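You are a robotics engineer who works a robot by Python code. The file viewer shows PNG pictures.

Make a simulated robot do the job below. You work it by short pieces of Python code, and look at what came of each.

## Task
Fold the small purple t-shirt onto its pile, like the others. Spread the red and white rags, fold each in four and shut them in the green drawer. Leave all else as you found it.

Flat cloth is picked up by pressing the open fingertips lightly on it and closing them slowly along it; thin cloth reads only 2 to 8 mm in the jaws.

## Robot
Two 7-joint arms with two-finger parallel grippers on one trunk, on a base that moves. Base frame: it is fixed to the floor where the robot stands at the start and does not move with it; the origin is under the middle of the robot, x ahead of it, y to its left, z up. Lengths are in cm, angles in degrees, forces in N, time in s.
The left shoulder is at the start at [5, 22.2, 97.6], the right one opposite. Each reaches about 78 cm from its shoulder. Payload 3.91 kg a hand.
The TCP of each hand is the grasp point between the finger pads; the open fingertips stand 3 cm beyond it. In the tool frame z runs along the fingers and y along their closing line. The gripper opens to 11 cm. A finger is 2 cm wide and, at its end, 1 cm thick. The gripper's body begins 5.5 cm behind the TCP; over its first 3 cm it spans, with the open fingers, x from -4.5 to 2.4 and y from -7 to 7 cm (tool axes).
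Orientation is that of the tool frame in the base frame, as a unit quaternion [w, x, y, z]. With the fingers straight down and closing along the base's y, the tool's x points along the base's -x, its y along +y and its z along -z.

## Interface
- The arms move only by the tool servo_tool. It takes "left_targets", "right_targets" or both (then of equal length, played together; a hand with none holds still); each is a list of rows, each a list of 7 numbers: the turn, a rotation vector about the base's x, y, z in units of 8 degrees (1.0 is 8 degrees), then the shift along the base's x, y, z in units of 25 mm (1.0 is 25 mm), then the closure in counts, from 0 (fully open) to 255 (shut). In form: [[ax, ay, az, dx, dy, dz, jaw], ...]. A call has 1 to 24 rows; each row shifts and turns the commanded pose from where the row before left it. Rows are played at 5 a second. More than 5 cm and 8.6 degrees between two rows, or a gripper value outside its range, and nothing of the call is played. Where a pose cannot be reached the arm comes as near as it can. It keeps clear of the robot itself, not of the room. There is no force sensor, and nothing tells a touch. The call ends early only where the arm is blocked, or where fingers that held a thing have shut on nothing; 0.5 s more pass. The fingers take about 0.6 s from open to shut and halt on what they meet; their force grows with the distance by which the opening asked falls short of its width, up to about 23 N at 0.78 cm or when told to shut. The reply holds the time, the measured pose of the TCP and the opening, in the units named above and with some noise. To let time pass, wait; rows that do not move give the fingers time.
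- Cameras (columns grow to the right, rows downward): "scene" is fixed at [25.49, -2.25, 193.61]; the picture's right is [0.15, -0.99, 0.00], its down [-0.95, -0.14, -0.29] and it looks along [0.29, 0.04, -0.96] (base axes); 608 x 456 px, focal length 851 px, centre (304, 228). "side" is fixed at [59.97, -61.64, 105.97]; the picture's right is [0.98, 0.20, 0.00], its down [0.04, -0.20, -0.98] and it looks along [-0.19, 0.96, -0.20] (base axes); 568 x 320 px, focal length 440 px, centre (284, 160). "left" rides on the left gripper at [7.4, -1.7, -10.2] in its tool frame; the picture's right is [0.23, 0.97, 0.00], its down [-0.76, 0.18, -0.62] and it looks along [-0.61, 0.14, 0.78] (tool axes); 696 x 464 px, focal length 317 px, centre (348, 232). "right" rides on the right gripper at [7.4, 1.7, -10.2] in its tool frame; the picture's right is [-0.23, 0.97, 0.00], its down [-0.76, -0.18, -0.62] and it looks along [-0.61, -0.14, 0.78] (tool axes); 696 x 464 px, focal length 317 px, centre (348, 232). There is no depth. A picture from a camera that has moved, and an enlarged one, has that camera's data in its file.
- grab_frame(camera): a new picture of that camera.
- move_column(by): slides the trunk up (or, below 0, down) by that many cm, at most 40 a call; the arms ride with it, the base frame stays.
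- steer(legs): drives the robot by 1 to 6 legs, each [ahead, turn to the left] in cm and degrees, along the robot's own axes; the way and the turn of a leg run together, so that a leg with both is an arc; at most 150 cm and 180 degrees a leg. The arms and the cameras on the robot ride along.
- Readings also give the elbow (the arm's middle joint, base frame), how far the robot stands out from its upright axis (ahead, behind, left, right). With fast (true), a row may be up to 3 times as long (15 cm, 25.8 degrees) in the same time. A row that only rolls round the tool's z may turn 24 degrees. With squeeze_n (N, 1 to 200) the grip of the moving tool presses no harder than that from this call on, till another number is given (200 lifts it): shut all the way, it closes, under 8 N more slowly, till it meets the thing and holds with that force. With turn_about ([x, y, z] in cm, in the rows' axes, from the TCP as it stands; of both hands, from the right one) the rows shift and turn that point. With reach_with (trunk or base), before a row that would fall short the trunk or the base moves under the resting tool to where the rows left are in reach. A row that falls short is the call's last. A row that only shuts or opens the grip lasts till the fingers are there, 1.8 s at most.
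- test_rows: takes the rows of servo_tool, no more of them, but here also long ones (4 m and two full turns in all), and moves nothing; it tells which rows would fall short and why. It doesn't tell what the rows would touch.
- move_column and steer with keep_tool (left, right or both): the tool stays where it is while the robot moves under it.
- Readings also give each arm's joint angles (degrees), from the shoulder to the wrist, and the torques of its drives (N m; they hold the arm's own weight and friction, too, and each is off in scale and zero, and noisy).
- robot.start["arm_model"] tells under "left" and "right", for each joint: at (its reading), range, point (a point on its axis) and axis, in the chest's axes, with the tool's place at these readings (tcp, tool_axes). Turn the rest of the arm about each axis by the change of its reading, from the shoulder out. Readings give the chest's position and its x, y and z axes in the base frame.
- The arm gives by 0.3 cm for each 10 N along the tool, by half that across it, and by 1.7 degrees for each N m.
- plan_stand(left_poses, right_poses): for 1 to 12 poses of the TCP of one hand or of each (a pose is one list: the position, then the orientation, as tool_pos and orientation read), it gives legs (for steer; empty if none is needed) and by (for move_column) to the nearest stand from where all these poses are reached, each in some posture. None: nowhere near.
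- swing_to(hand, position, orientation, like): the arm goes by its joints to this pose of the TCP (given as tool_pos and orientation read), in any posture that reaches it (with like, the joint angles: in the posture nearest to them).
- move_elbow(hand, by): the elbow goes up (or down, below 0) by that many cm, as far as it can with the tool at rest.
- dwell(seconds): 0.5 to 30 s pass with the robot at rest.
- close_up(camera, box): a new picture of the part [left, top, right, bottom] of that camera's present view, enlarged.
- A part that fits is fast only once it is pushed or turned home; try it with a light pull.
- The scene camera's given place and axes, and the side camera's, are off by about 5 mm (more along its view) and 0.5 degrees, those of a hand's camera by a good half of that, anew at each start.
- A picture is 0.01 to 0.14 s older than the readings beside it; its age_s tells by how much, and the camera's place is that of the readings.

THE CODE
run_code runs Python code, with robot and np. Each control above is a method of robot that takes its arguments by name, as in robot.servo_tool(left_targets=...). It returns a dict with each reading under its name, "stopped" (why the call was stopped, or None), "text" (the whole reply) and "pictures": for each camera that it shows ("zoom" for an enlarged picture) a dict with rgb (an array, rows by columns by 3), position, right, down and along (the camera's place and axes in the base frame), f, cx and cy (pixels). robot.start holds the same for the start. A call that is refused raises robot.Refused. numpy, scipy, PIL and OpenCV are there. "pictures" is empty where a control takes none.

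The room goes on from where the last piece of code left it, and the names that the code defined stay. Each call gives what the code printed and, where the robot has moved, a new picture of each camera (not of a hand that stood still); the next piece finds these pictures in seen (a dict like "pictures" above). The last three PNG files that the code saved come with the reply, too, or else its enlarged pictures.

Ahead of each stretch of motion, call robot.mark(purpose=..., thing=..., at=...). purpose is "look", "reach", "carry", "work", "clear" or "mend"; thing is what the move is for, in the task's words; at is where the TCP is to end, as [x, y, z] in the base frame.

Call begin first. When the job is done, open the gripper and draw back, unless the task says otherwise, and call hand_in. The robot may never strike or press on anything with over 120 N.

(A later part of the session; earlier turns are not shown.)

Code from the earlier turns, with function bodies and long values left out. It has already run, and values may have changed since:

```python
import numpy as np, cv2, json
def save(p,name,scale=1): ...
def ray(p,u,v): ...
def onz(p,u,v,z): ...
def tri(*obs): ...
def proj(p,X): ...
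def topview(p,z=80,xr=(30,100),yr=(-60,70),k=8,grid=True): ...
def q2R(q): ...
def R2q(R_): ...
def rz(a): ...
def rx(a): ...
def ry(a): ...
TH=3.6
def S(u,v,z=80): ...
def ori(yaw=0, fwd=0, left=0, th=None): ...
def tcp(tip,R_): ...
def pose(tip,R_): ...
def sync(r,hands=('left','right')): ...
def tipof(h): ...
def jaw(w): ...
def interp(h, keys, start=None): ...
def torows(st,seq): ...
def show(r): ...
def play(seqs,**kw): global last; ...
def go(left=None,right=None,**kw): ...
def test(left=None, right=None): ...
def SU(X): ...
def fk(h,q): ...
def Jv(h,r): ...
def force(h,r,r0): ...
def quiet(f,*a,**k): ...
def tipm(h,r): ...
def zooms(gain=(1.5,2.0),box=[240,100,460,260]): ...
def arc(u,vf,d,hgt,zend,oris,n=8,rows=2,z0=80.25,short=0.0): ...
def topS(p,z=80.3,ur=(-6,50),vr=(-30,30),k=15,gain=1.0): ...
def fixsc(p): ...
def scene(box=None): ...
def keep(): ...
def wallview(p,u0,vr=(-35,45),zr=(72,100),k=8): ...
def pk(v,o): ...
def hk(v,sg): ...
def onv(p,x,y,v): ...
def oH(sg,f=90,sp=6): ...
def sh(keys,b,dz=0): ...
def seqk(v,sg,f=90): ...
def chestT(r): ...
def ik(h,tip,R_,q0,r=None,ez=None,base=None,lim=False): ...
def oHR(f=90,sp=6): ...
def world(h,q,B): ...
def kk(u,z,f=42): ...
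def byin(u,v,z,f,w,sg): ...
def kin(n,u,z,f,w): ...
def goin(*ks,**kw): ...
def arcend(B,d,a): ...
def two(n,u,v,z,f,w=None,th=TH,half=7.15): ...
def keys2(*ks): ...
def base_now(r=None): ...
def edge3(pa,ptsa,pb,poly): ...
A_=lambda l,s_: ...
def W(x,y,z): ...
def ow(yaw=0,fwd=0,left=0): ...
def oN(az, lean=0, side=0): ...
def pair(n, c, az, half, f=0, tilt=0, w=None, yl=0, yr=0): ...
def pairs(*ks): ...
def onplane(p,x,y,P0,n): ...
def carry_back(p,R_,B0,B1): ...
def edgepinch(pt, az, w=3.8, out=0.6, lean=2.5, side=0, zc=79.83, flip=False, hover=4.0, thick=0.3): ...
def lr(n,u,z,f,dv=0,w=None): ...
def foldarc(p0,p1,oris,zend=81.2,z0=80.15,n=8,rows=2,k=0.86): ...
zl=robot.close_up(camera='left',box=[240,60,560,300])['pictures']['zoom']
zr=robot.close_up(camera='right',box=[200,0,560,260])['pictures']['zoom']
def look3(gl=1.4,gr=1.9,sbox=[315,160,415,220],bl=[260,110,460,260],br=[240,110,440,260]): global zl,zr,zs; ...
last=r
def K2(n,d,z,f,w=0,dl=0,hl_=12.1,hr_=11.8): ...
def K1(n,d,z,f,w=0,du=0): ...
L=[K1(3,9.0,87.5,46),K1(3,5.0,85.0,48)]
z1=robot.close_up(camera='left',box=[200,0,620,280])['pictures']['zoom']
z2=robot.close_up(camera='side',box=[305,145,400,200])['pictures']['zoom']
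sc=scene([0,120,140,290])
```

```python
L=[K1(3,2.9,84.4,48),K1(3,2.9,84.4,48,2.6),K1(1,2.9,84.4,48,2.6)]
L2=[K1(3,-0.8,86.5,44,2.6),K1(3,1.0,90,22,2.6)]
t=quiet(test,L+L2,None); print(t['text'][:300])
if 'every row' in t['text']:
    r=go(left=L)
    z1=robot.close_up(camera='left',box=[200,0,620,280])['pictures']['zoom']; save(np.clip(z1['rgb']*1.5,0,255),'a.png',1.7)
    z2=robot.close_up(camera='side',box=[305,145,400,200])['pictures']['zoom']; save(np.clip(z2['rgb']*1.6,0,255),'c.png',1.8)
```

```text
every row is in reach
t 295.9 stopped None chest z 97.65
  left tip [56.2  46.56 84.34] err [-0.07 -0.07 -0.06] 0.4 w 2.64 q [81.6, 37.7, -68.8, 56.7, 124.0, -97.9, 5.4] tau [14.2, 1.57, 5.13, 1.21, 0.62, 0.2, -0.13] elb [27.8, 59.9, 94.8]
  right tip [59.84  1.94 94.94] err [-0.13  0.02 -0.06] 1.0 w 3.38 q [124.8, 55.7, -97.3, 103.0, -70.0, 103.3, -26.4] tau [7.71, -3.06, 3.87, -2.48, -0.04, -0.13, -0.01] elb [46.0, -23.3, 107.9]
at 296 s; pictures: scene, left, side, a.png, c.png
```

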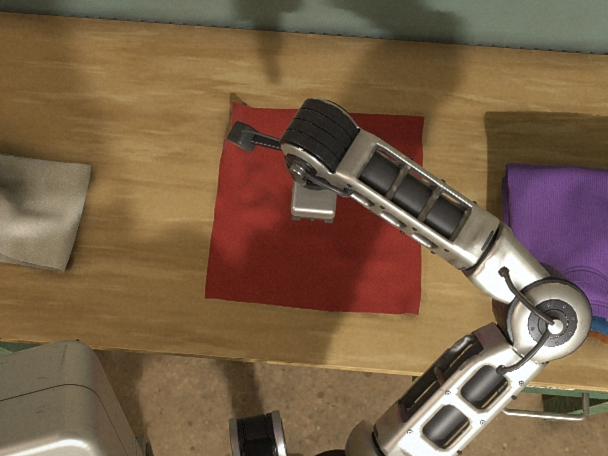

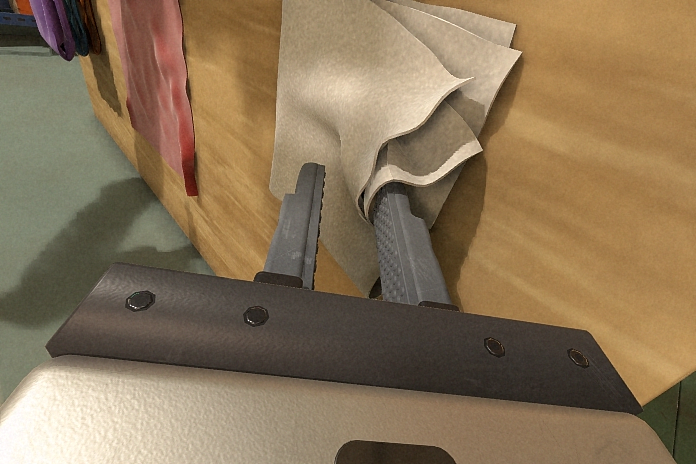

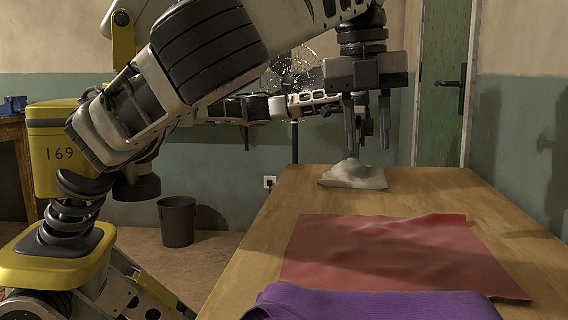

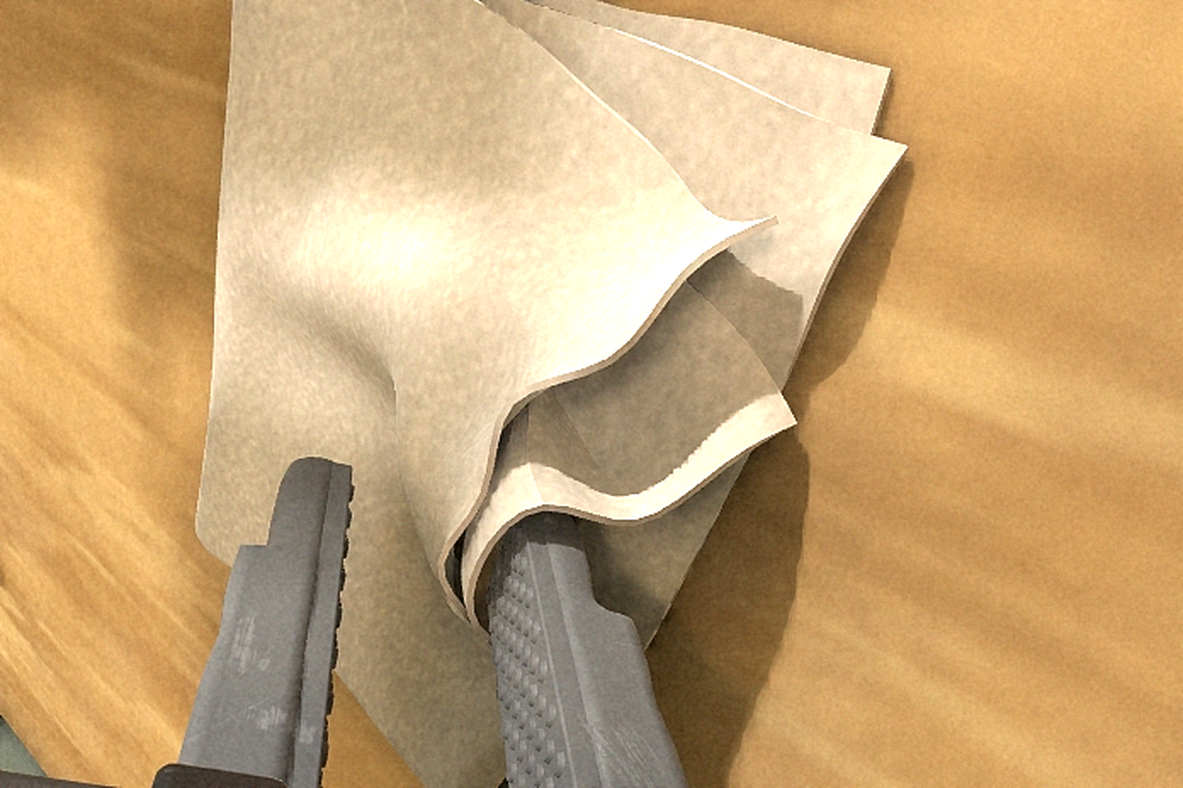

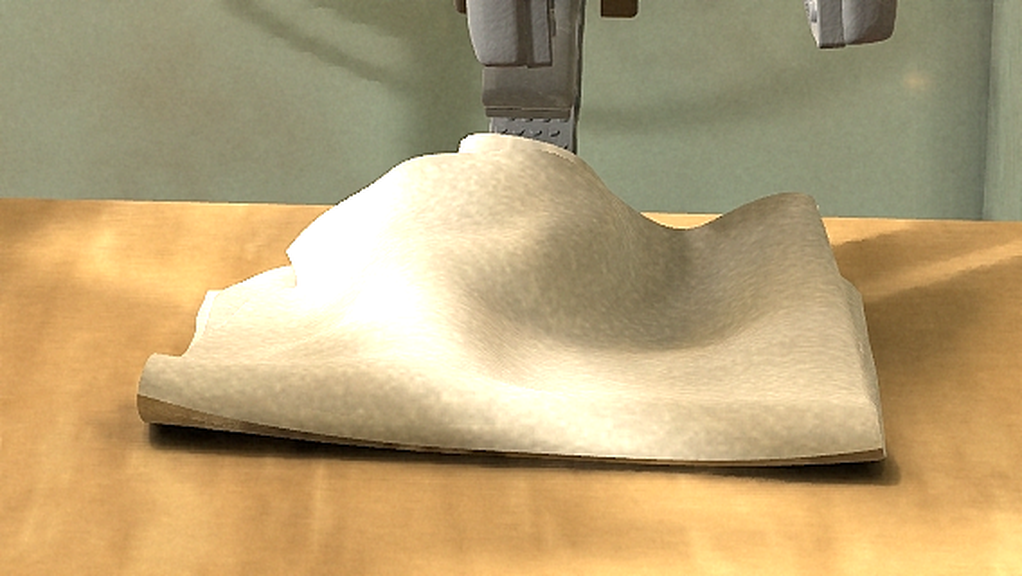

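```python
L=[K1(4,-0.8,84.6,46,2.6,-1.6),K1(1,-1.4,85.4,44,2.6,-1.6),K1(4,1.0,90,18,2.6,-1.0)]
robot.mark(purpose='clear',thing='white rag',at=tcp(*L[-1][1:3]).tolist())
t=quiet(test,L,None); print(t['text'][:300])
if 'every row' in t['text']:
    r=go(left=L)
    z1=robot.close_up(camera='left',box=[150,0,570,280])['pictures']['zoom']; save(np.clip(z1['rgb']*1.4,0,255),'a.png',1.7)
    z2=robot.close_up(camera='side',box=[305,145,400,200])['pictures']['zoom']; save(np.clip(z2['rgb']*1.6,0,255),'c.png',1.8)
    sc=scene([0,120,140,290]); save(np.hstack([topS(z1,80.8,(4,28),(28,52),28,1.3),topS(sc,80.8,(4,28),(28,52),28,1.4)]),'b.png')
```

```text
every row is in reach
t 298.2 stopped None chest z 97.6
  left tip [55.2  48.45 89.96] err [-0.08 -0.08 -0.04] 0.3 w 2.64 q [97.8, 36.5, -76.4, 67.6, 107.1, -104.2, 18.2] tau [14.33, 0.1, 5.5, -0.02, 0.15, 0.14, -0.25] elb [28.2, 59.4, 101.5]
  right tip [59.85  1.96 94.94] err [-0.13  0.05 -0.06] 0.9 w 3.38 q [124.9, 55.7, -97.3, 102.9, -70.0, 103.3, -26.4] tau [7.62, -2.67, 3.99, -2.48, -0.01, -0.14, -0.03] elb [46.0, -23.3, 107.9]
at 298 s; pictures: scene, left, side, a.png, c.png, b.png
```

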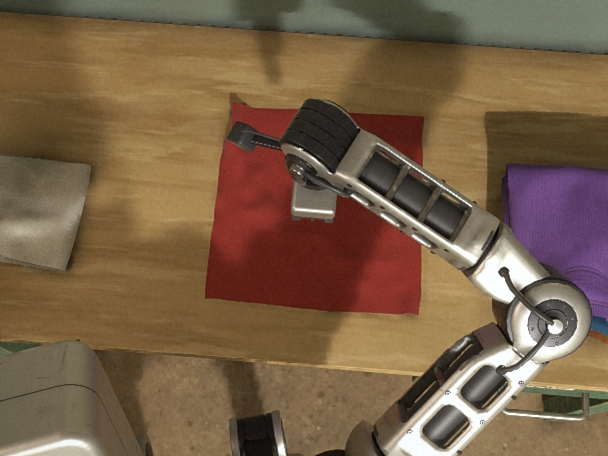

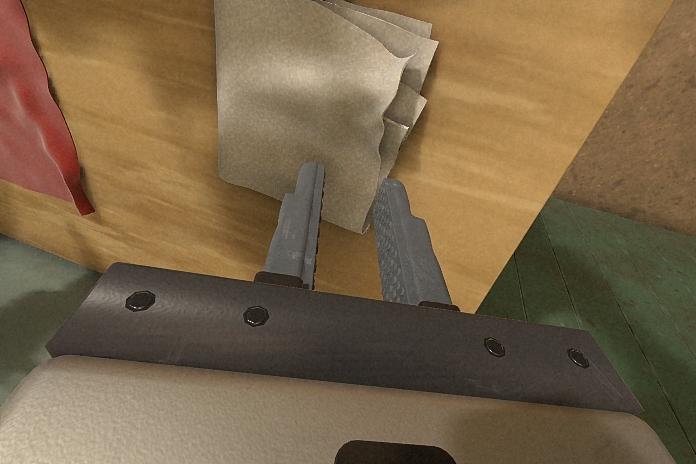

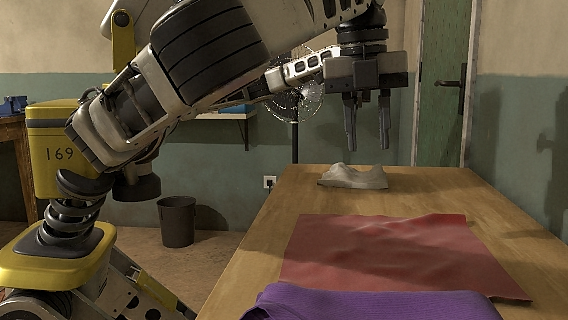

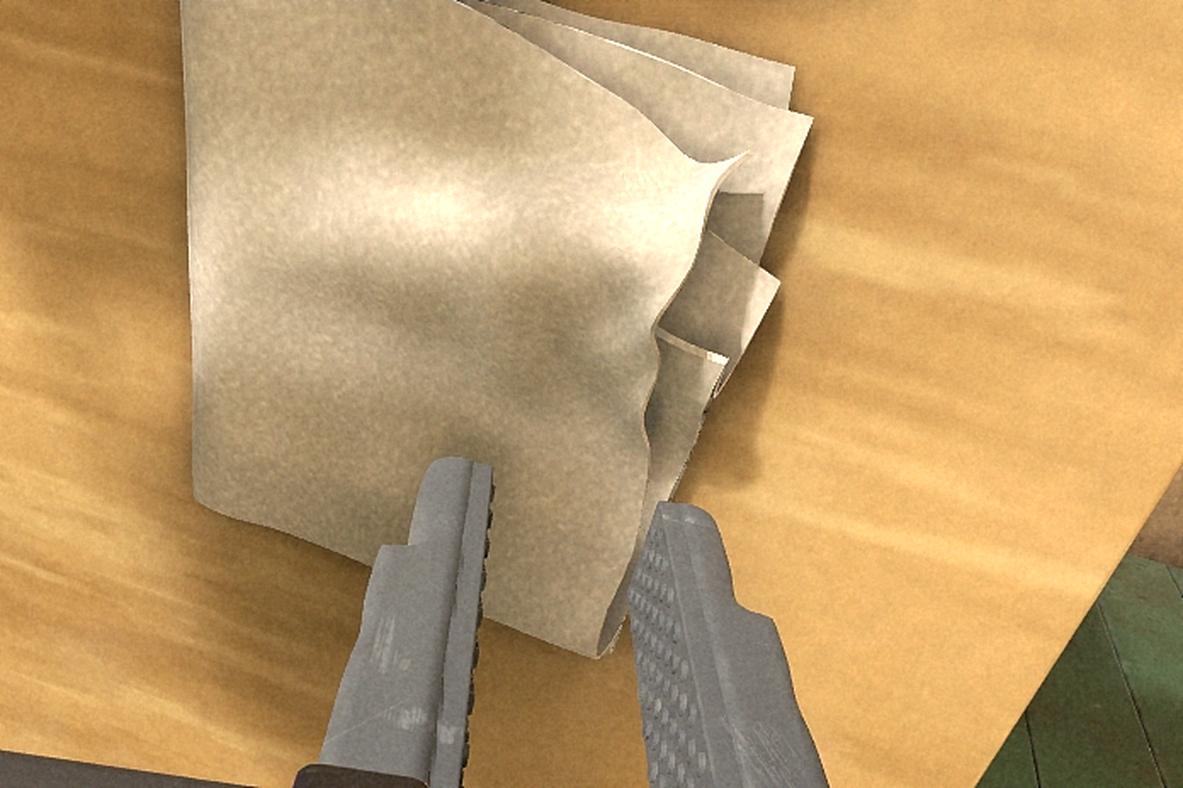

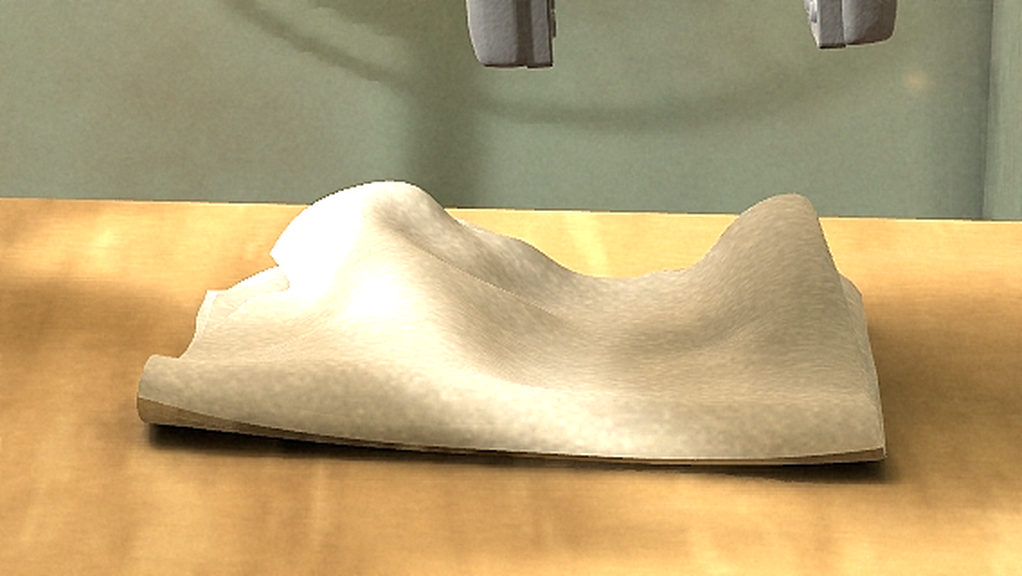

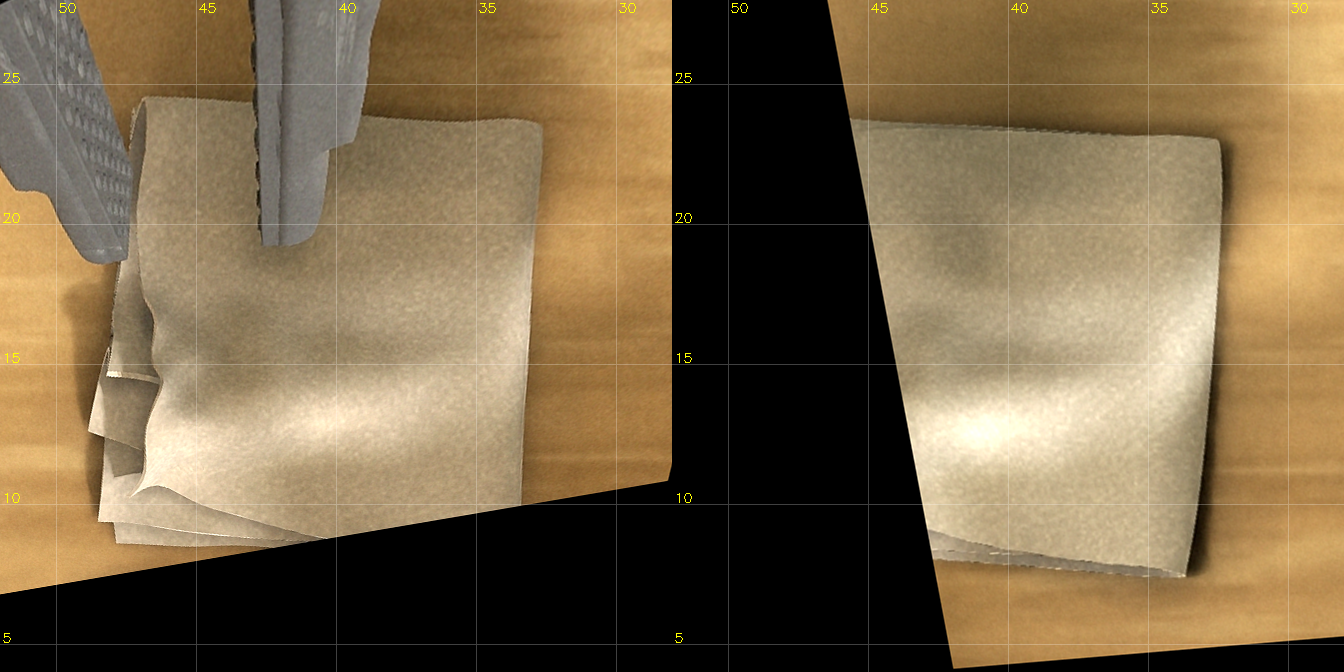

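```python
az=TH-11; Rp=oN(az,1.2); e_=rz(az).apply([1,0,0]); c0=S(15.85,47.75,0)
robot.mark(purpose='work',thing='white rag',at=tcp(c0+W(0,0,80.3),Rp).tolist())
L=[(13,c0+W(0,0,85.0),Rp,4.5)]
t=quiet(test,L+[(1,c0+W(0,0,80.3),Rp,4.5)],None); print(t['text'][:300])
if 'every row' in t['text']:
    r=go(left=L)
    z1=robot.close_up(camera='left',box=[220,60,520,260])['pictures']['zoom']; save(np.clip(z1['rgb']*1.4,0,255),'a.png',1.7)
    save(topS(z1,81,(4,28),(38,54),35,1.3),'b.png')
```

```text
every row is in reach
t 301.2 stopped None chest z 97.68
  left tip [55.74 49.27 84.96] err [-0.07 -0.17 -0.04] 0.4 w 4.54 q [94.9, 35.1, -79.8, 77.2, 91.1, -102.4, -73.4] tau [13.81, 0.89, 5.78, 0.42, -0.29, 0.18, -0.21] elb [29.0, 59.0, 100.2]
  right tip [59.84  1.94 94.94] err [-0.13  0.02 -0.06] 1.0 w 3.38 q [126.0, 55.7, -98.9, 103.0, -69.6, 102.6, -26.7] tau [7.75, -2.94, 3.86, -2.48, -0.03, -0.13, 0.01] elb [45.9, -23.3, 108.3]
at 301 s; pictures: scene, left, side, a.png, b.png
```

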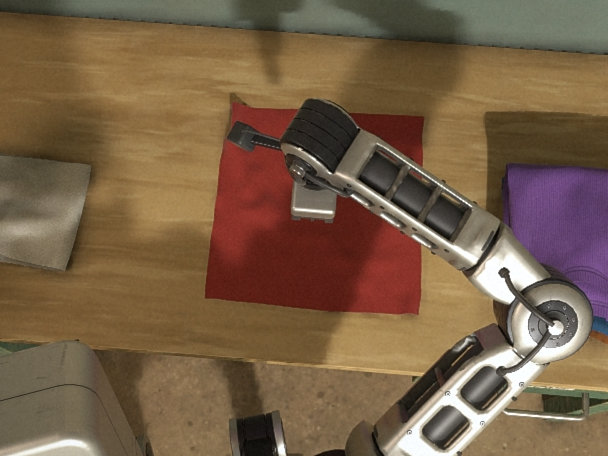

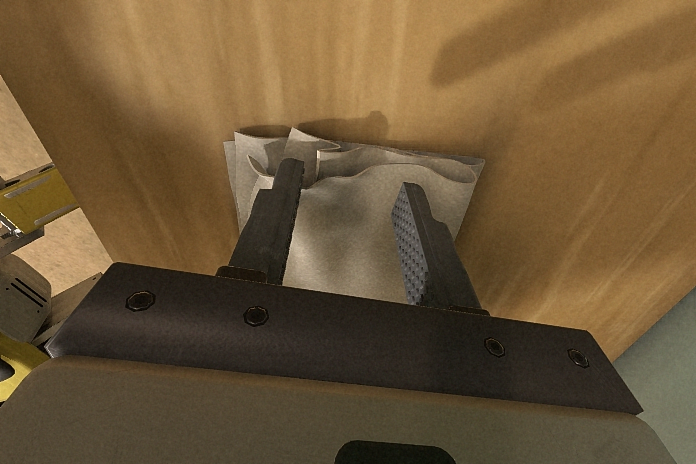

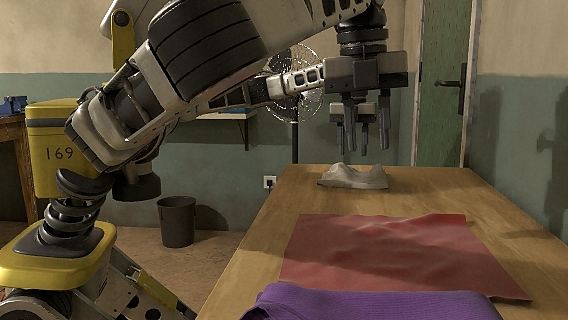

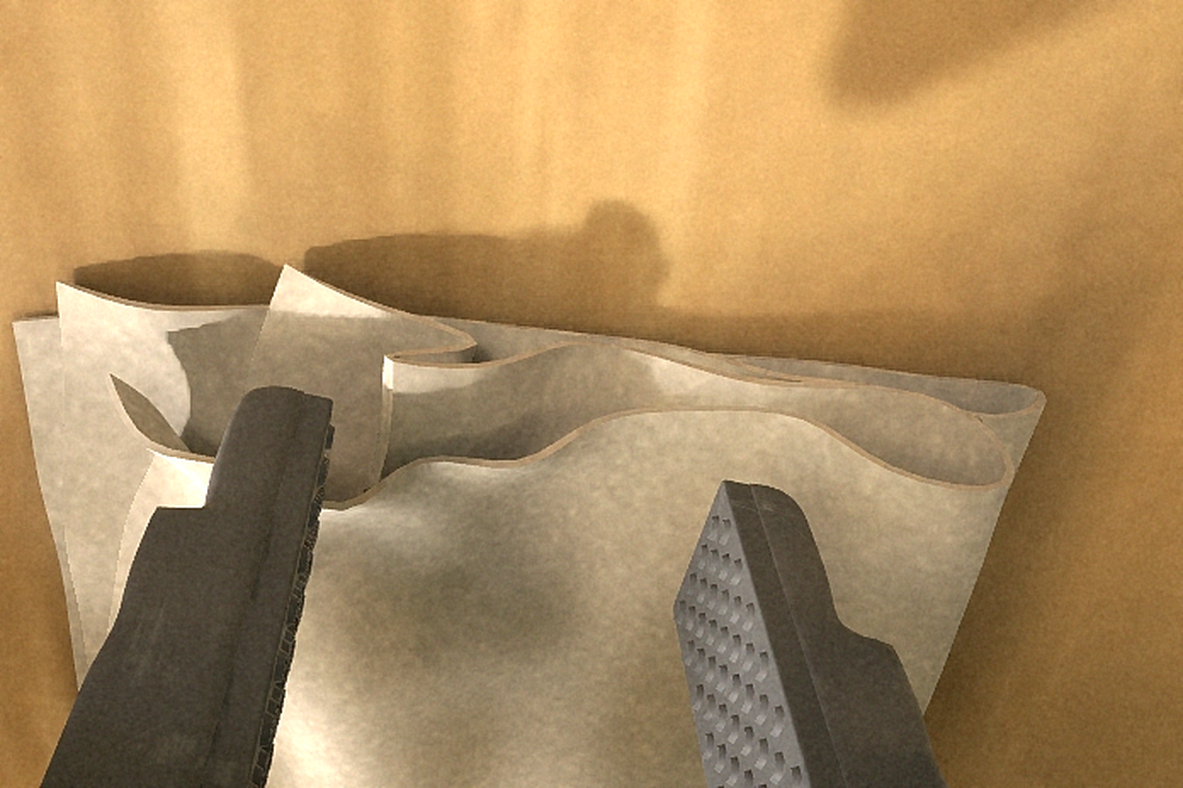

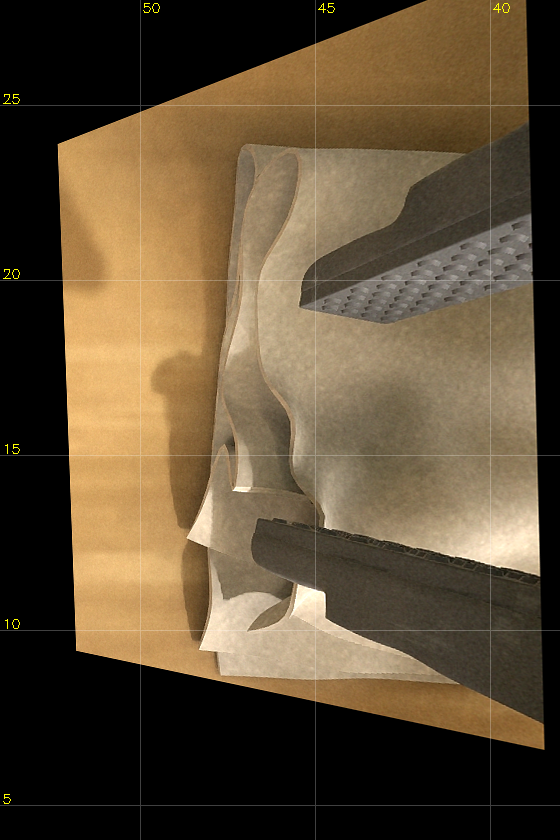

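```python
c0=S(15.55,47.45,0)
robot.mark(purpose='work',thing='white rag',at=tcp(c0-e_*1.6+W(0,0,80.3),Rp).tolist())
L=[(3,c0+W(0,0,81.2),Rp,4.5),(2,c0+W(0,0,80.27),Rp,4.5),(1,None,None,None),(6,c0-e_*1.6+W(0,0,80.3),Rp,7.7),(1,None,None,None)]
r=go(left=L)
z1=robot.close_up(camera='left',box=[180,60,520,286])['pictures']['zoom']; save(np.clip(z1['rgb']*1.4,0,255),'a.png',1.7)
z2=robot.close_up(camera='side',box=[305,145,400,200])['pictures']['zoom']; save(np.clip(z2['rgb']*1.6,0,255),'c.png',1.5)
```

```text
t 303.8 stopped None chest z 97.66
  left tip [53.97 49.2  80.49] err [ 0.01 -0.13  0.19] 0.3 w 7.63 q [90.9, 39.8, -82.2, 85.4, 89.7, -97.0, -70.3] tau [11.32, 1.1, 4.62, 0.36, -0.19, -0.15, -0.19] elb [27.2, 60.5, 98.3]
  right tip [59.83  1.92 94.94] err [-0.14 -0.   -0.06] 1.0 w 3.38 q [126.0, 55.6, -98.9, 103.0, -69.5, 102.6, -26.7] tau [7.77, -3.12, 3.93, -2.49, -0.04, -0.13, 0.01] elb [45.9, -23.3, 108.2]
at 304 s; pictures: scene, left, side, a.png, c.png
```

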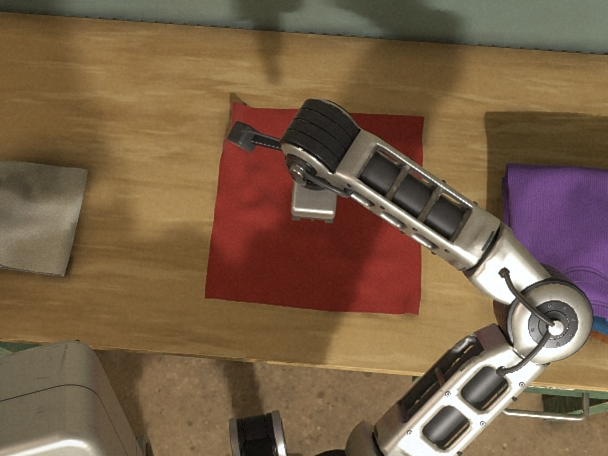

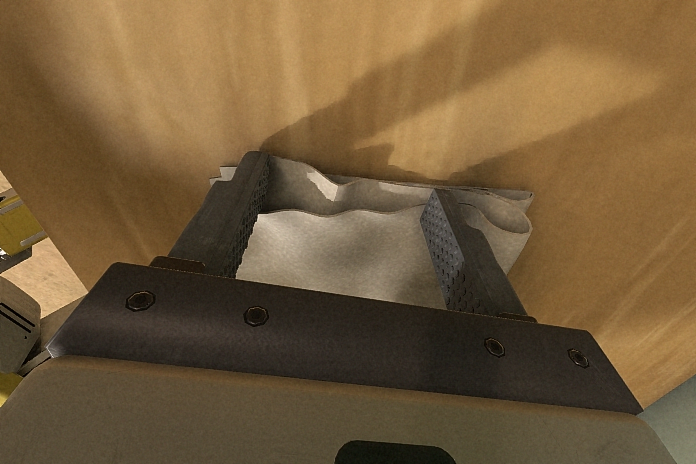

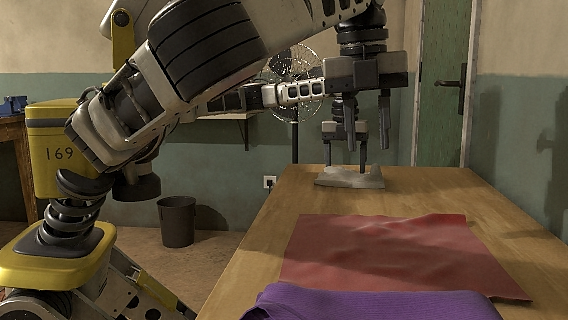

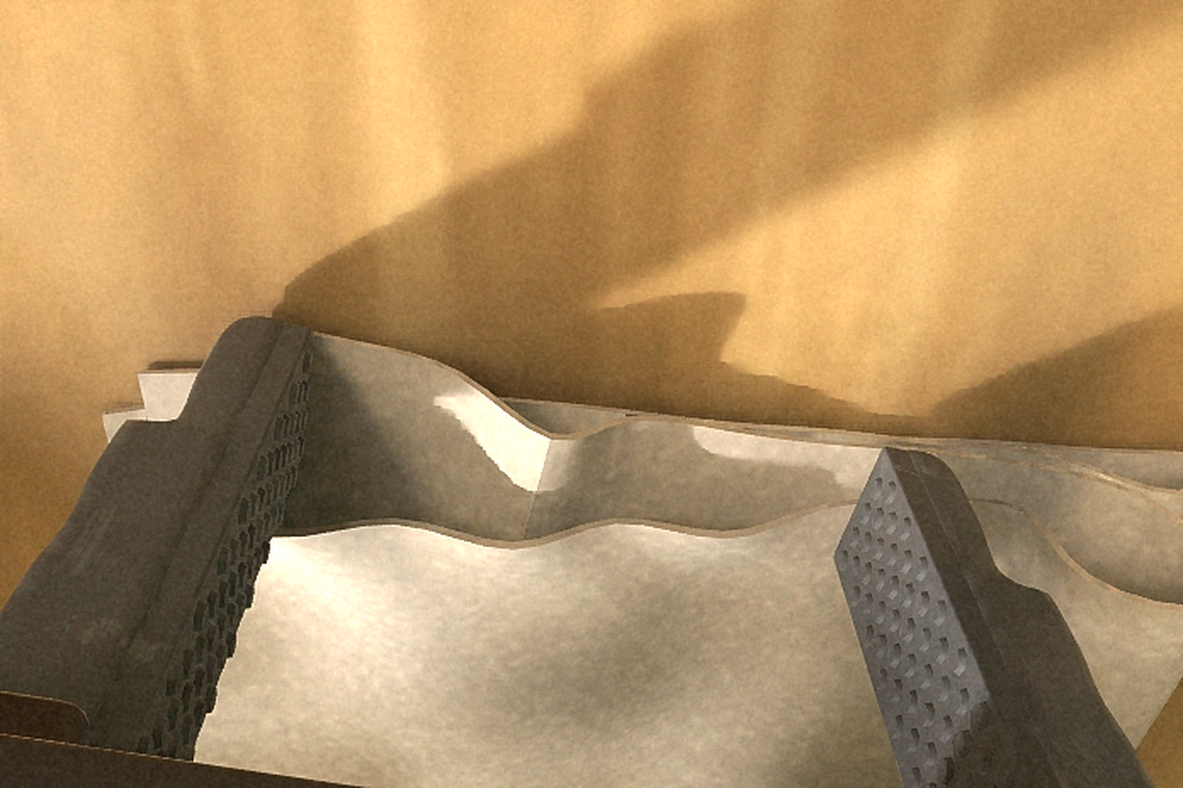

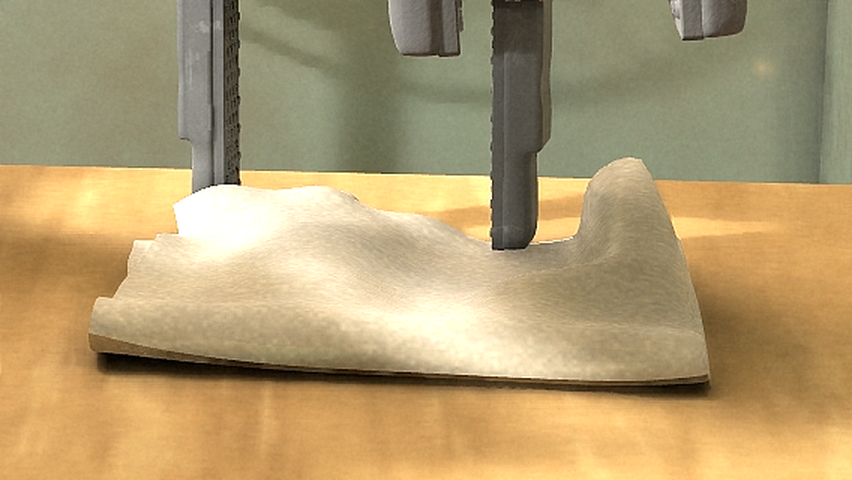

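```python
robot.mark(purpose='clear',thing='white rag',at=tcp(S(13,47,90),ori(-90,0,0,th=TH+15)).tolist())
r=go(left=[(2,c0-e_*1.6+W(0,0,83.5),Rp,7.7),(4,S(13,47,90),ori(-90,0,0,th=TH+15),3.2)])
z1=robot.close_up(camera='left',box=[220,60,520,260])['pictures']['zoom']; save(np.clip(z1['rgb']*1.4,0,255),'a.png',1.5)
sc=scene([180,70,450,340]); save(topS(sc,80.15,(0,40),(-20,20),22,1.3),'b.png')
B=base_now(); print(B)
for d,a in [(12,-40),(11,-35),(12,-30)]:
    B1=arcend(B,d,a); B2=arcend(B1,-12,0); print('---',d,a,np.round(SU(W(B1[0],B1[1],0)),1),np.round(SU(W(B2[0],B2[1],0)),1))
    for h,v in (('left',11.7),('right',-12.5)):
        q=last[h+'_joint angles']
        for Bx,u,z,f in [(B1,34,85,-2),(B1,33.5,80,-2.5),(B1,20,91,35),(B2,20,91,35),(B2,7.5,81.6,46),(B2,5,83,46)]:
            q,e,el=ik(h,S(u,v,z),ori(-90,f,0),q,ez=106,base=Bx,lim=True); print(h,u,q,e,el)
```

```text
t 305.5 stopped None chest z 97.63
  left tip [52.95 48.37 89.96] err [-0.06 -0.14 -0.04] 0.4 w 3.19 q [105.1, 37.2, -85.8, 81.2, 100.4, -104.9, -43.8] tau [13.02, 0.57, 6.12, -0.36, -0.25, 0.12, -0.22] elb [27.4, 59.4, 104.3]
  right tip [59.85  1.95 94.93] err [-0.12  0.03 -0.07] 1.0 w 3.38 q [126.0, 55.6, -98.9, 103.0, -69.5, 102.6, -26.7] tau [7.61, -2.68, 3.91, -2.78, -0.03, -0.1, -0.01] elb [45.9, -23.3, 108.2]
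(12.25, 13.54, 18.61974989946037, 97.63)
--- 12 -40 [-18.2  13.6   0. ] [-29.   18.7   0. ]
left 34 [ 112.   40. -104.   88.  108.  -92.  -19.] 0.0 [ 64.  41. 106.]
left 33.5 [ 112.   40. -114.   91.  109.  -82.  -19.] 0.0 [ 64.  40. 106.]
left 20 [ 108.   34.  -78.  136.   87. -115.   32.] 0.0 [ 65.  37. 106.]
left 20 [ 109.   34.  -88.  113.   75. -103.   10.] 0.0 [ 54.  41. 106.]
left 7.5 [ 107.   14. -104.  135.   69. -109.   54.] 0.0 [ 54.  31. 106.]
left 5 [ 107.   10.  -99.  137.   74. -114.   58.] 0.0 [ 53.  29. 106.]
right 34 [ 109.  -15. -147.   21.  -26.   91.  -89.] 0.28 [ 49. -11. 105.]
right 33.5 [ 109.  -13. -147.   31.  -27.   82.  -87.] 0.23 [ 49. -12. 105.]
right 20 [111.  42. -90. 120. -98.  74. -33.] 0.0 [ 34. -34. 106.]
right 20 [109.  32. -95.  91. -94.  66. -52.] 0.0 [ 27. -27. 106.]
right 7.5 [ 119.   53. -124.  133. -131.   47.  -16.] 0.0 [ 17. -32. 106.]
right 5 [ 123.   58. -125.  138. -128.   50.  -19.] 0.0 [ 14. -33. 106.]
--- 11 -35 [-19.1  14.2   0. ] [-30.4  18.3   0. ]
left 34 [ 109.   31. -103.   79.  108.  -92.  -23.] 0.0 [ 62.  39. 106.]
left 33.5 [ 110.   30. -113.   82.  111.  -82.  -23.] 0.0 [ 62.  39. 106.]
left 20 [ 107.   29.  -79.  130.   83. -112.   26.] 0.0 [ 62.  39. 106.]
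left 20 [ 108.   28.  -88.  107.   73. -100.    5.] 0.0 [ 51.  42. 106.]
left 7.5 [ 107.   12. -104.  132.   65. -106.   47.] 0.0 [ 51.  33. 106.]
left 5 [ 107.    9.  -99.  134.   70. -110.   51.] 0.0 [ 51.  32. 106.]
right 34 [ 109.   -4. -126.   30.  -49.   91.  -83.] 0.01 [ 50. -14. 106.]
right 33.5 [ 109.   -4. -141.   38.  -36.   81.  -83.] 0.0 [ 50. -14. 106.]
right 20 [113.  48. -92. 122. -98.  75. -33.] 0.0 [ 34. -35. 106.]
right 20 [110.  37. -96.  94. -95.  67. -50.] 0.0 [ 28. -28. 106.]
right 7.5 [ 123.   57. -129.  135. -132.   49.  -14.] 0.0 [ 18. -33. 106.]
right 5 [ 128.   62. -130.  140. -129.   51.  -17.] 0.0 [ 15. -34. 106.]
--- 12 -30 [-18.   14.6   0. ] [-29.6  17.8   0. ]
left 34 [ 108.   22. -101.   75.  109.  -92.  -24.] 0.0 [ 62.  39. 106.]
left 33.5 [ 109.   22. -111.   78.  112.  -82.  -24.] 0.0 [ 62.  39. 106.]
left 20 [ 106.   22.  -79.  127.   81. -112.   25.] 0.0 [ 62.  39. 106.]
left 20 [107.  23. -87. 105.  73. -99.   4.] 0.0 [ 50.  42. 106.]
left 7.5 [ 107.    8. -103.  130.   64. -104.   45.] 0.0 [ 50.  34. 106.]
left 5 [ 107.    5.  -98.  132.   68. -109.   48.] 0.0 [ 50.  33. 106.]
right 34 [ 108.   13. -108.   50.  -67.   92.  -71.] 0.0 [ 51. -19. 106.]
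right 33.5 [ 109.   13. -121.   55.  -59.   82.  -71.] 0.0 [ 51. -19. 106.]
right 20 [119.  57. -96. 129. -96.  75. -31.] 0.0 [ 35. -35. 106.]
right 20 [113.  46. -98. 101. -96.  68. -46.] 0.0 [ 29. -30. 106.]
right 7.5 [ 132.   64. -138.  141. -134.   51.  -12.] 0.0 [ 19. -34. 106.]
right 5 [ 140.   68. -141.  144. -127.   52.  -17.] 0.67 [ 16. -35. 106.]
at 305 s; pictures: scene, left, side, a.png, b.png
```

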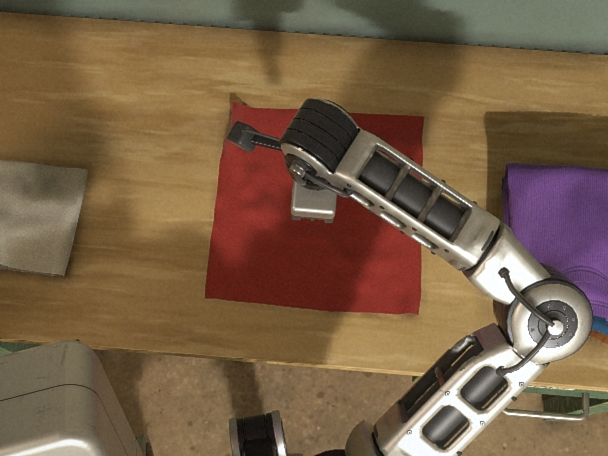

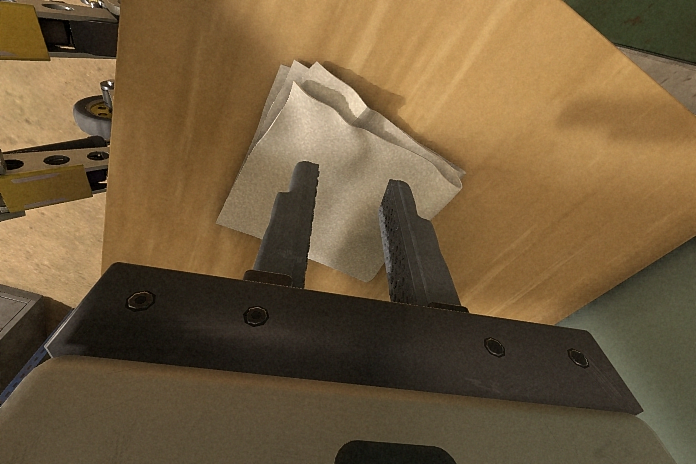

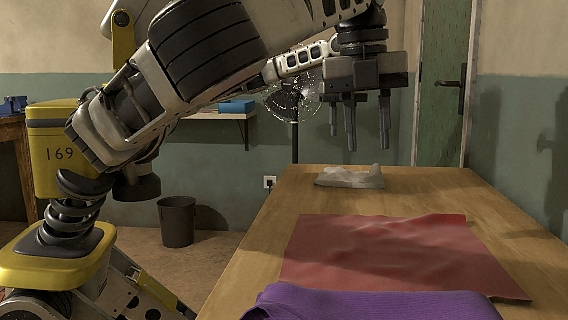

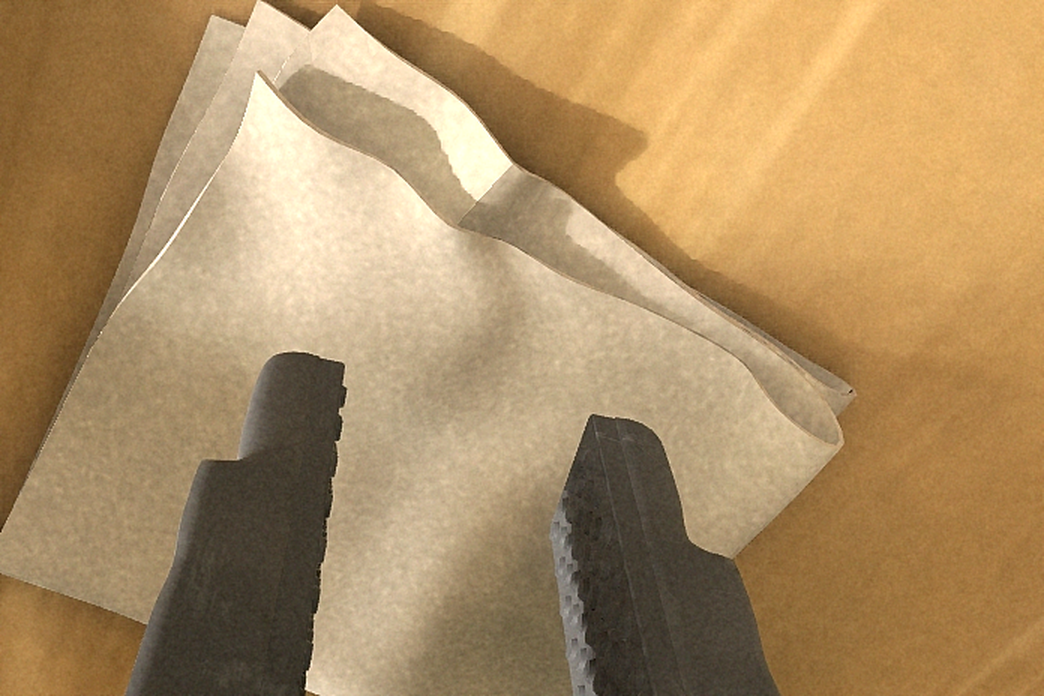

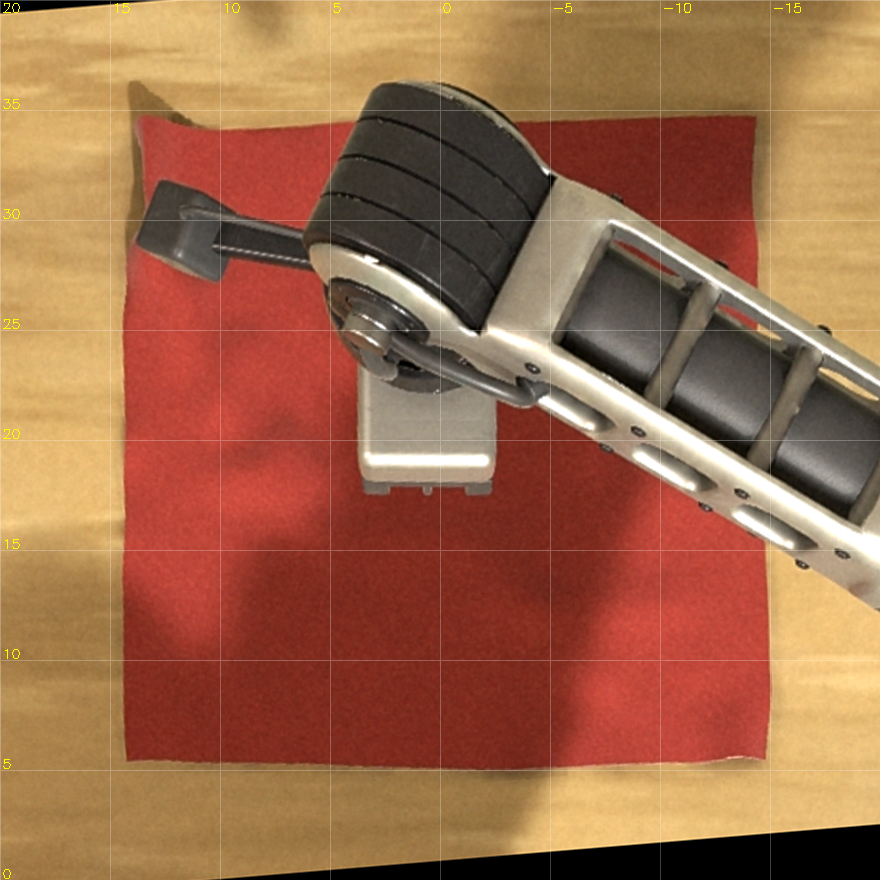

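```python
hl,dl,cl=edgepinch(S(34.15,11.3,80),TH+180,w=3.0,out=0.7,lean=2.5,hover=4.0,flip=True)
hr,dr,cr=edgepinch(S(34.6,-12.0,80),TH+180,w=3.0,out=0.7,lean=2.5,hover=4.0,flip=True)
robot.mark(purpose='reach',thing='red rag',at=tcp(dl[1][1],hl[1]).tolist())
r=robot.steer(legs=[[12.5,-35]],keep_tool='right'); last=r; sync(r,['left']); show(r); print(base_now(),SU(tipof('left')),SU(tipof('right')))
if r['stopped'] is None:
    L=[(7,)+hl]; Rk=[(7,)+hr]
    t=quiet(test,L+dl[:2],Rk+dr[:2]); print(t['text'][:300])
    if 'every row' in t['text']:
        r=go(left=L,right=Rk)
        look3(gl=1.6,gr=1.9,sbox=[400,190,560,280],bl=[200,40,500,265],br=[200,40,500,265])
        save(np.hstack([topS(zl,80.15,(26,40),(3,19),40,1.6),topS(zr,80.15,(26,40),(-20,-4),40,1.8)]),'a.png')
```

```text
t 311.2 stopped None chest z 97.7
  left tip [77.75 19.15 89.98] err [0. 0. 0.] 0.0 w 3.19 q [104.4, 37.2, -84.9, 81.5, 99.8, -105.2, -44.1] tau [13.3, -0.07, 5.74, -0.57, -0.18, 0.07, -0.15] elb [63.1, 42.8, 104.1]
  right tip [59.77  2.09 94.95] err [-0.21  0.2  -0.05] 0.5 w 3.38 q [122.0, 19.4, -89.8, 98.9, -62.7, 92.8, -29.0] tau [8.31, 0.49, 3.82, -3.45, -0.09, -0.12, -0.02] elb [44.2, -23.4, 112.9]
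(24.43, 13.84, -16.24760014120511, 97.7) [35.83 16.13 89.98] [17.  0. 95.]
every row is in reach
t 313.2 stopped None chest z 97.7
  left tip [75.61 14.14 83.97] err [ 0.03 -0.02 -0.03] 0.2 w 2.88 q [98.3, 32.1, -86.8, 83.8, 98.7, -98.9, -17.4] tau [13.1, 0.09, 5.79, -0.51, -0.09, -0.03, -0.17] elb [64.3, 40.0, 101.6]
  right tip [77.28 -8.89 83.88] err [-0.2   0.14 -0.12] 0.6 w 3.07 q [102.2, 5.1, -99.1, 43.4, -74.5, 95.7, -72.2] tau [12.83, 0.71, 3.03, -1.52, 0.0, -0.11, 0.03] elb [50.9, -17.7, 103.7]
at 313 s; pictures: scene, right, left, side, b.png, c.png, a.png
```

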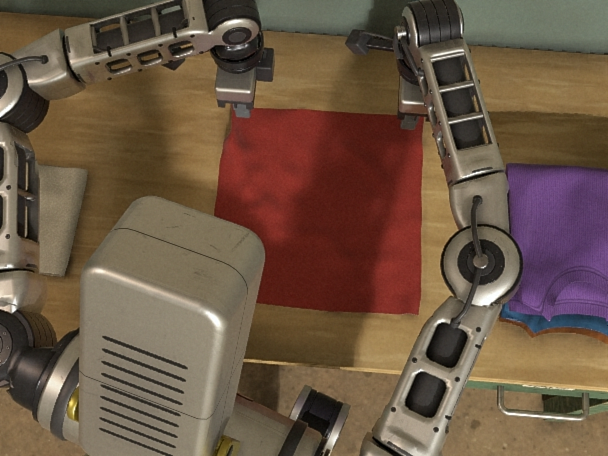

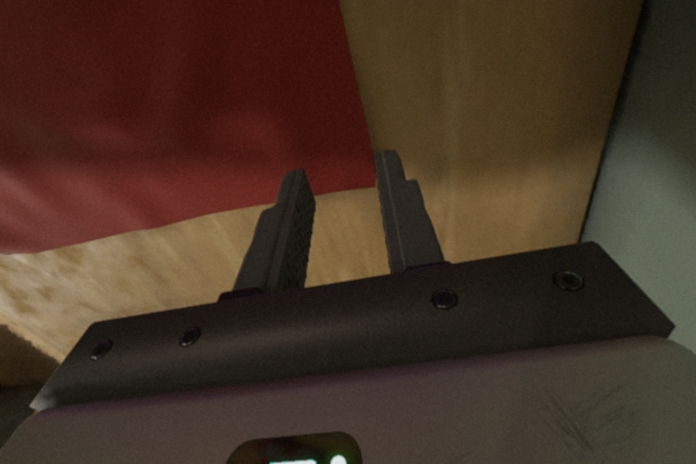

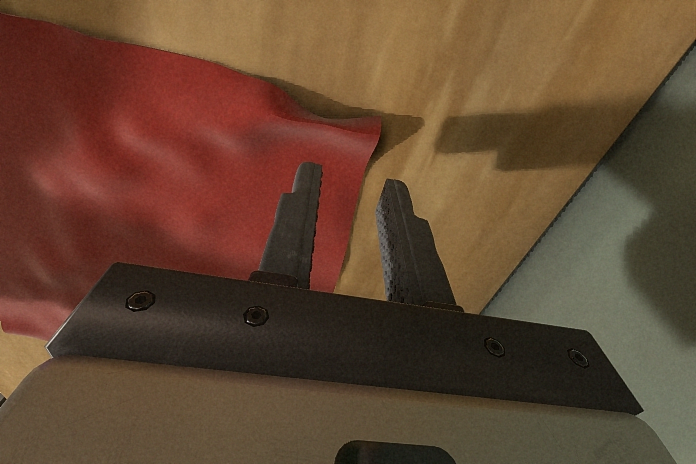

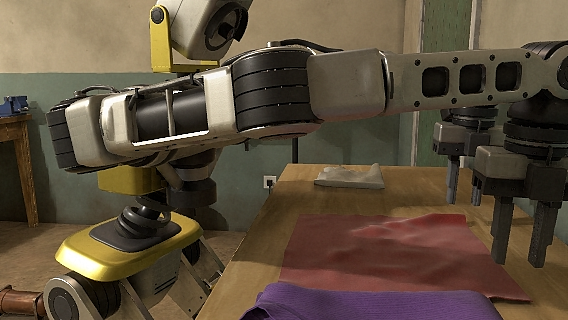

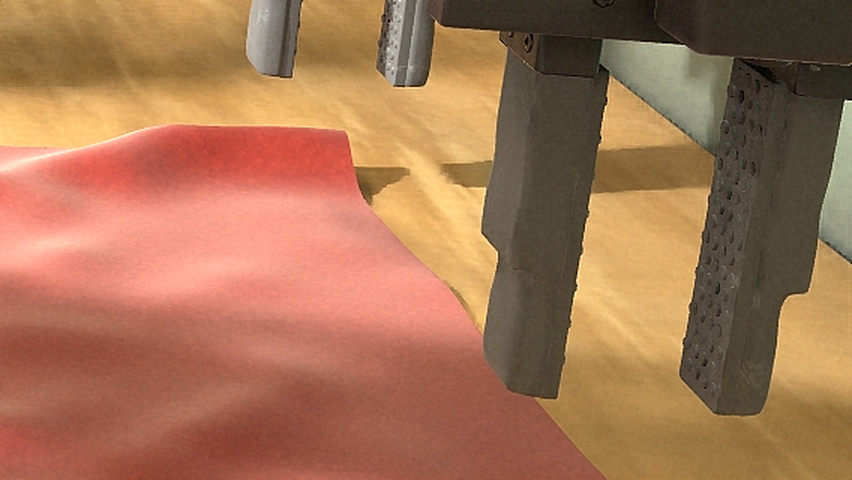

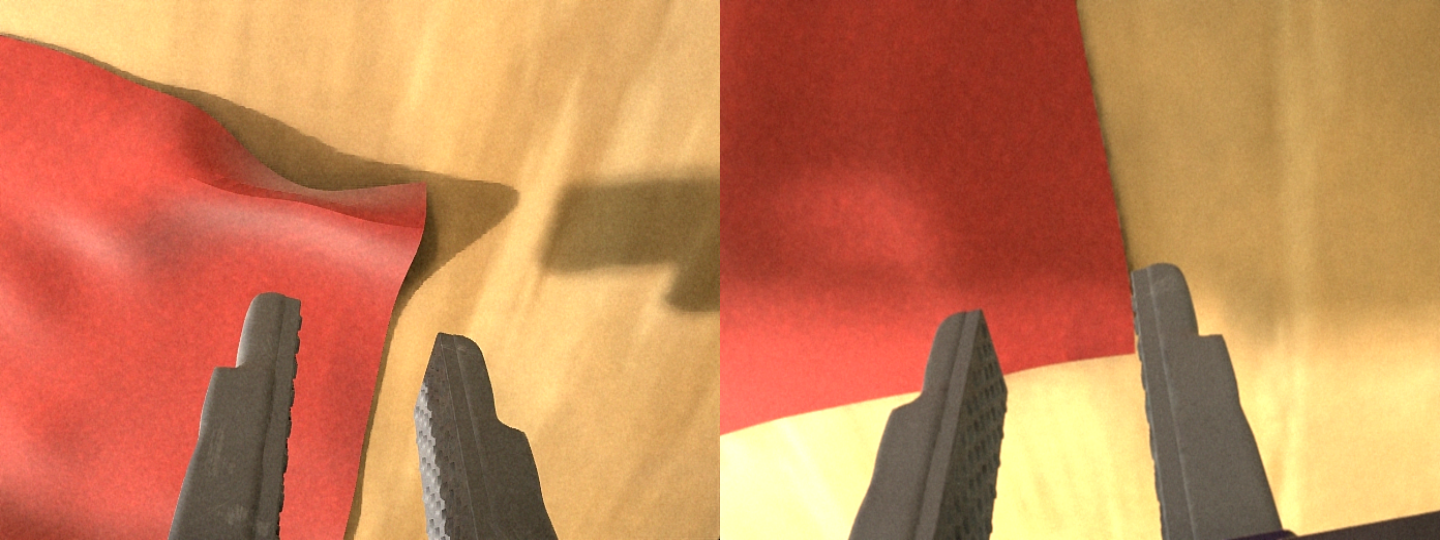

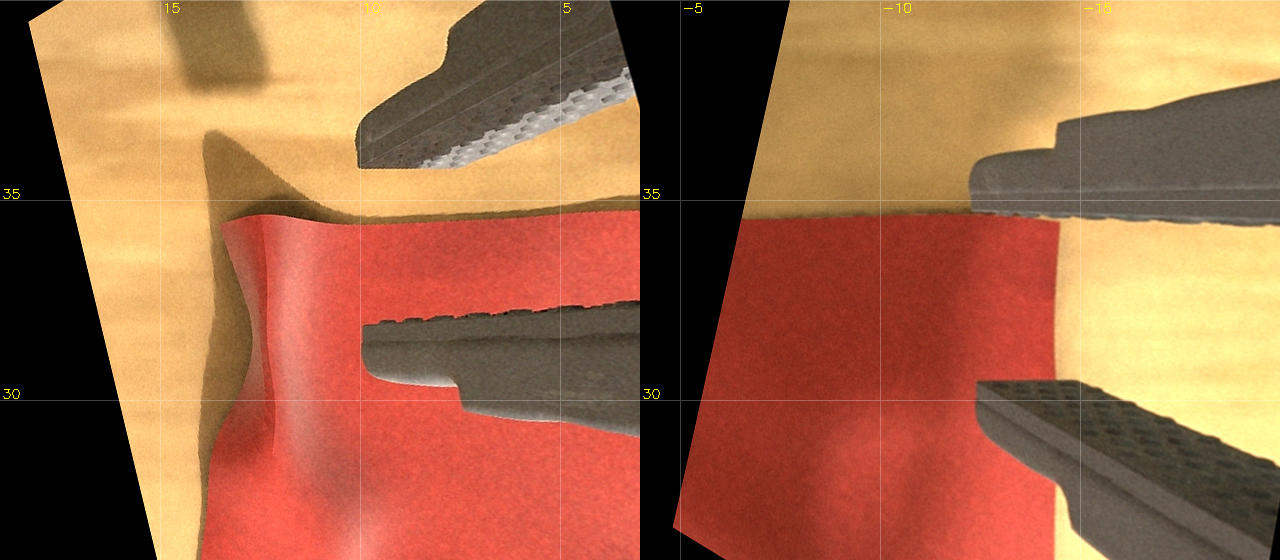

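```python
hl,dl,cl=edgepinch(S(34.35,11.2,80),TH+180,w=2.9,out=0.7,lean=2.5,hover=4.0,flip=True)
hr,dr,cr=edgepinch(S(34.7,-12.1,80),TH+180,w=2.9,out=0.7,lean=2.5,hover=4.0,flip=True)
robot.mark(purpose='reach',thing='red rag',at=tcp(cl[0][1],hl[1]).tolist())
r=go(left=dl+cl,right=dr+cr); print(SU(tipof('left')),SU(tipof('right')))
look3(gl=1.6,gr=1.9,sbox=[400,190,560,280],bl=[240,90,460,255],br=[240,90,460,255])
```

```text
t 317.5 stopped None chest z 97.7
  left tip [74.64 13.94 80.17] err [-0.03 -0.06  0.26] 0.3 w 0.19 q [94.9, 33.2, -88.9, 87.6, 96.5, -94.5, -15.3] tau [11.38, 0.43, 4.37, -0.49, -0.23, 0.2, -0.18] elb [64.4, 40.5, 100.0]
  right tip [76.31 -8.97 80.14] err [-0.21  0.22  0.23] 0.7 w 0.22 q [99.3, 9.3, -100.0, 52.2, -76.3, 90.7, -67.8] tau [10.35, 0.32, 2.65, -1.12, 0.1, -0.13, 0.0] elb [50.4, -19.9, 102.2]
[32.45 11.2  79.91] [ 32.8  -12.1   79.91]
at 318 s; pictures: scene, right, left, side, b.png, c.png
```

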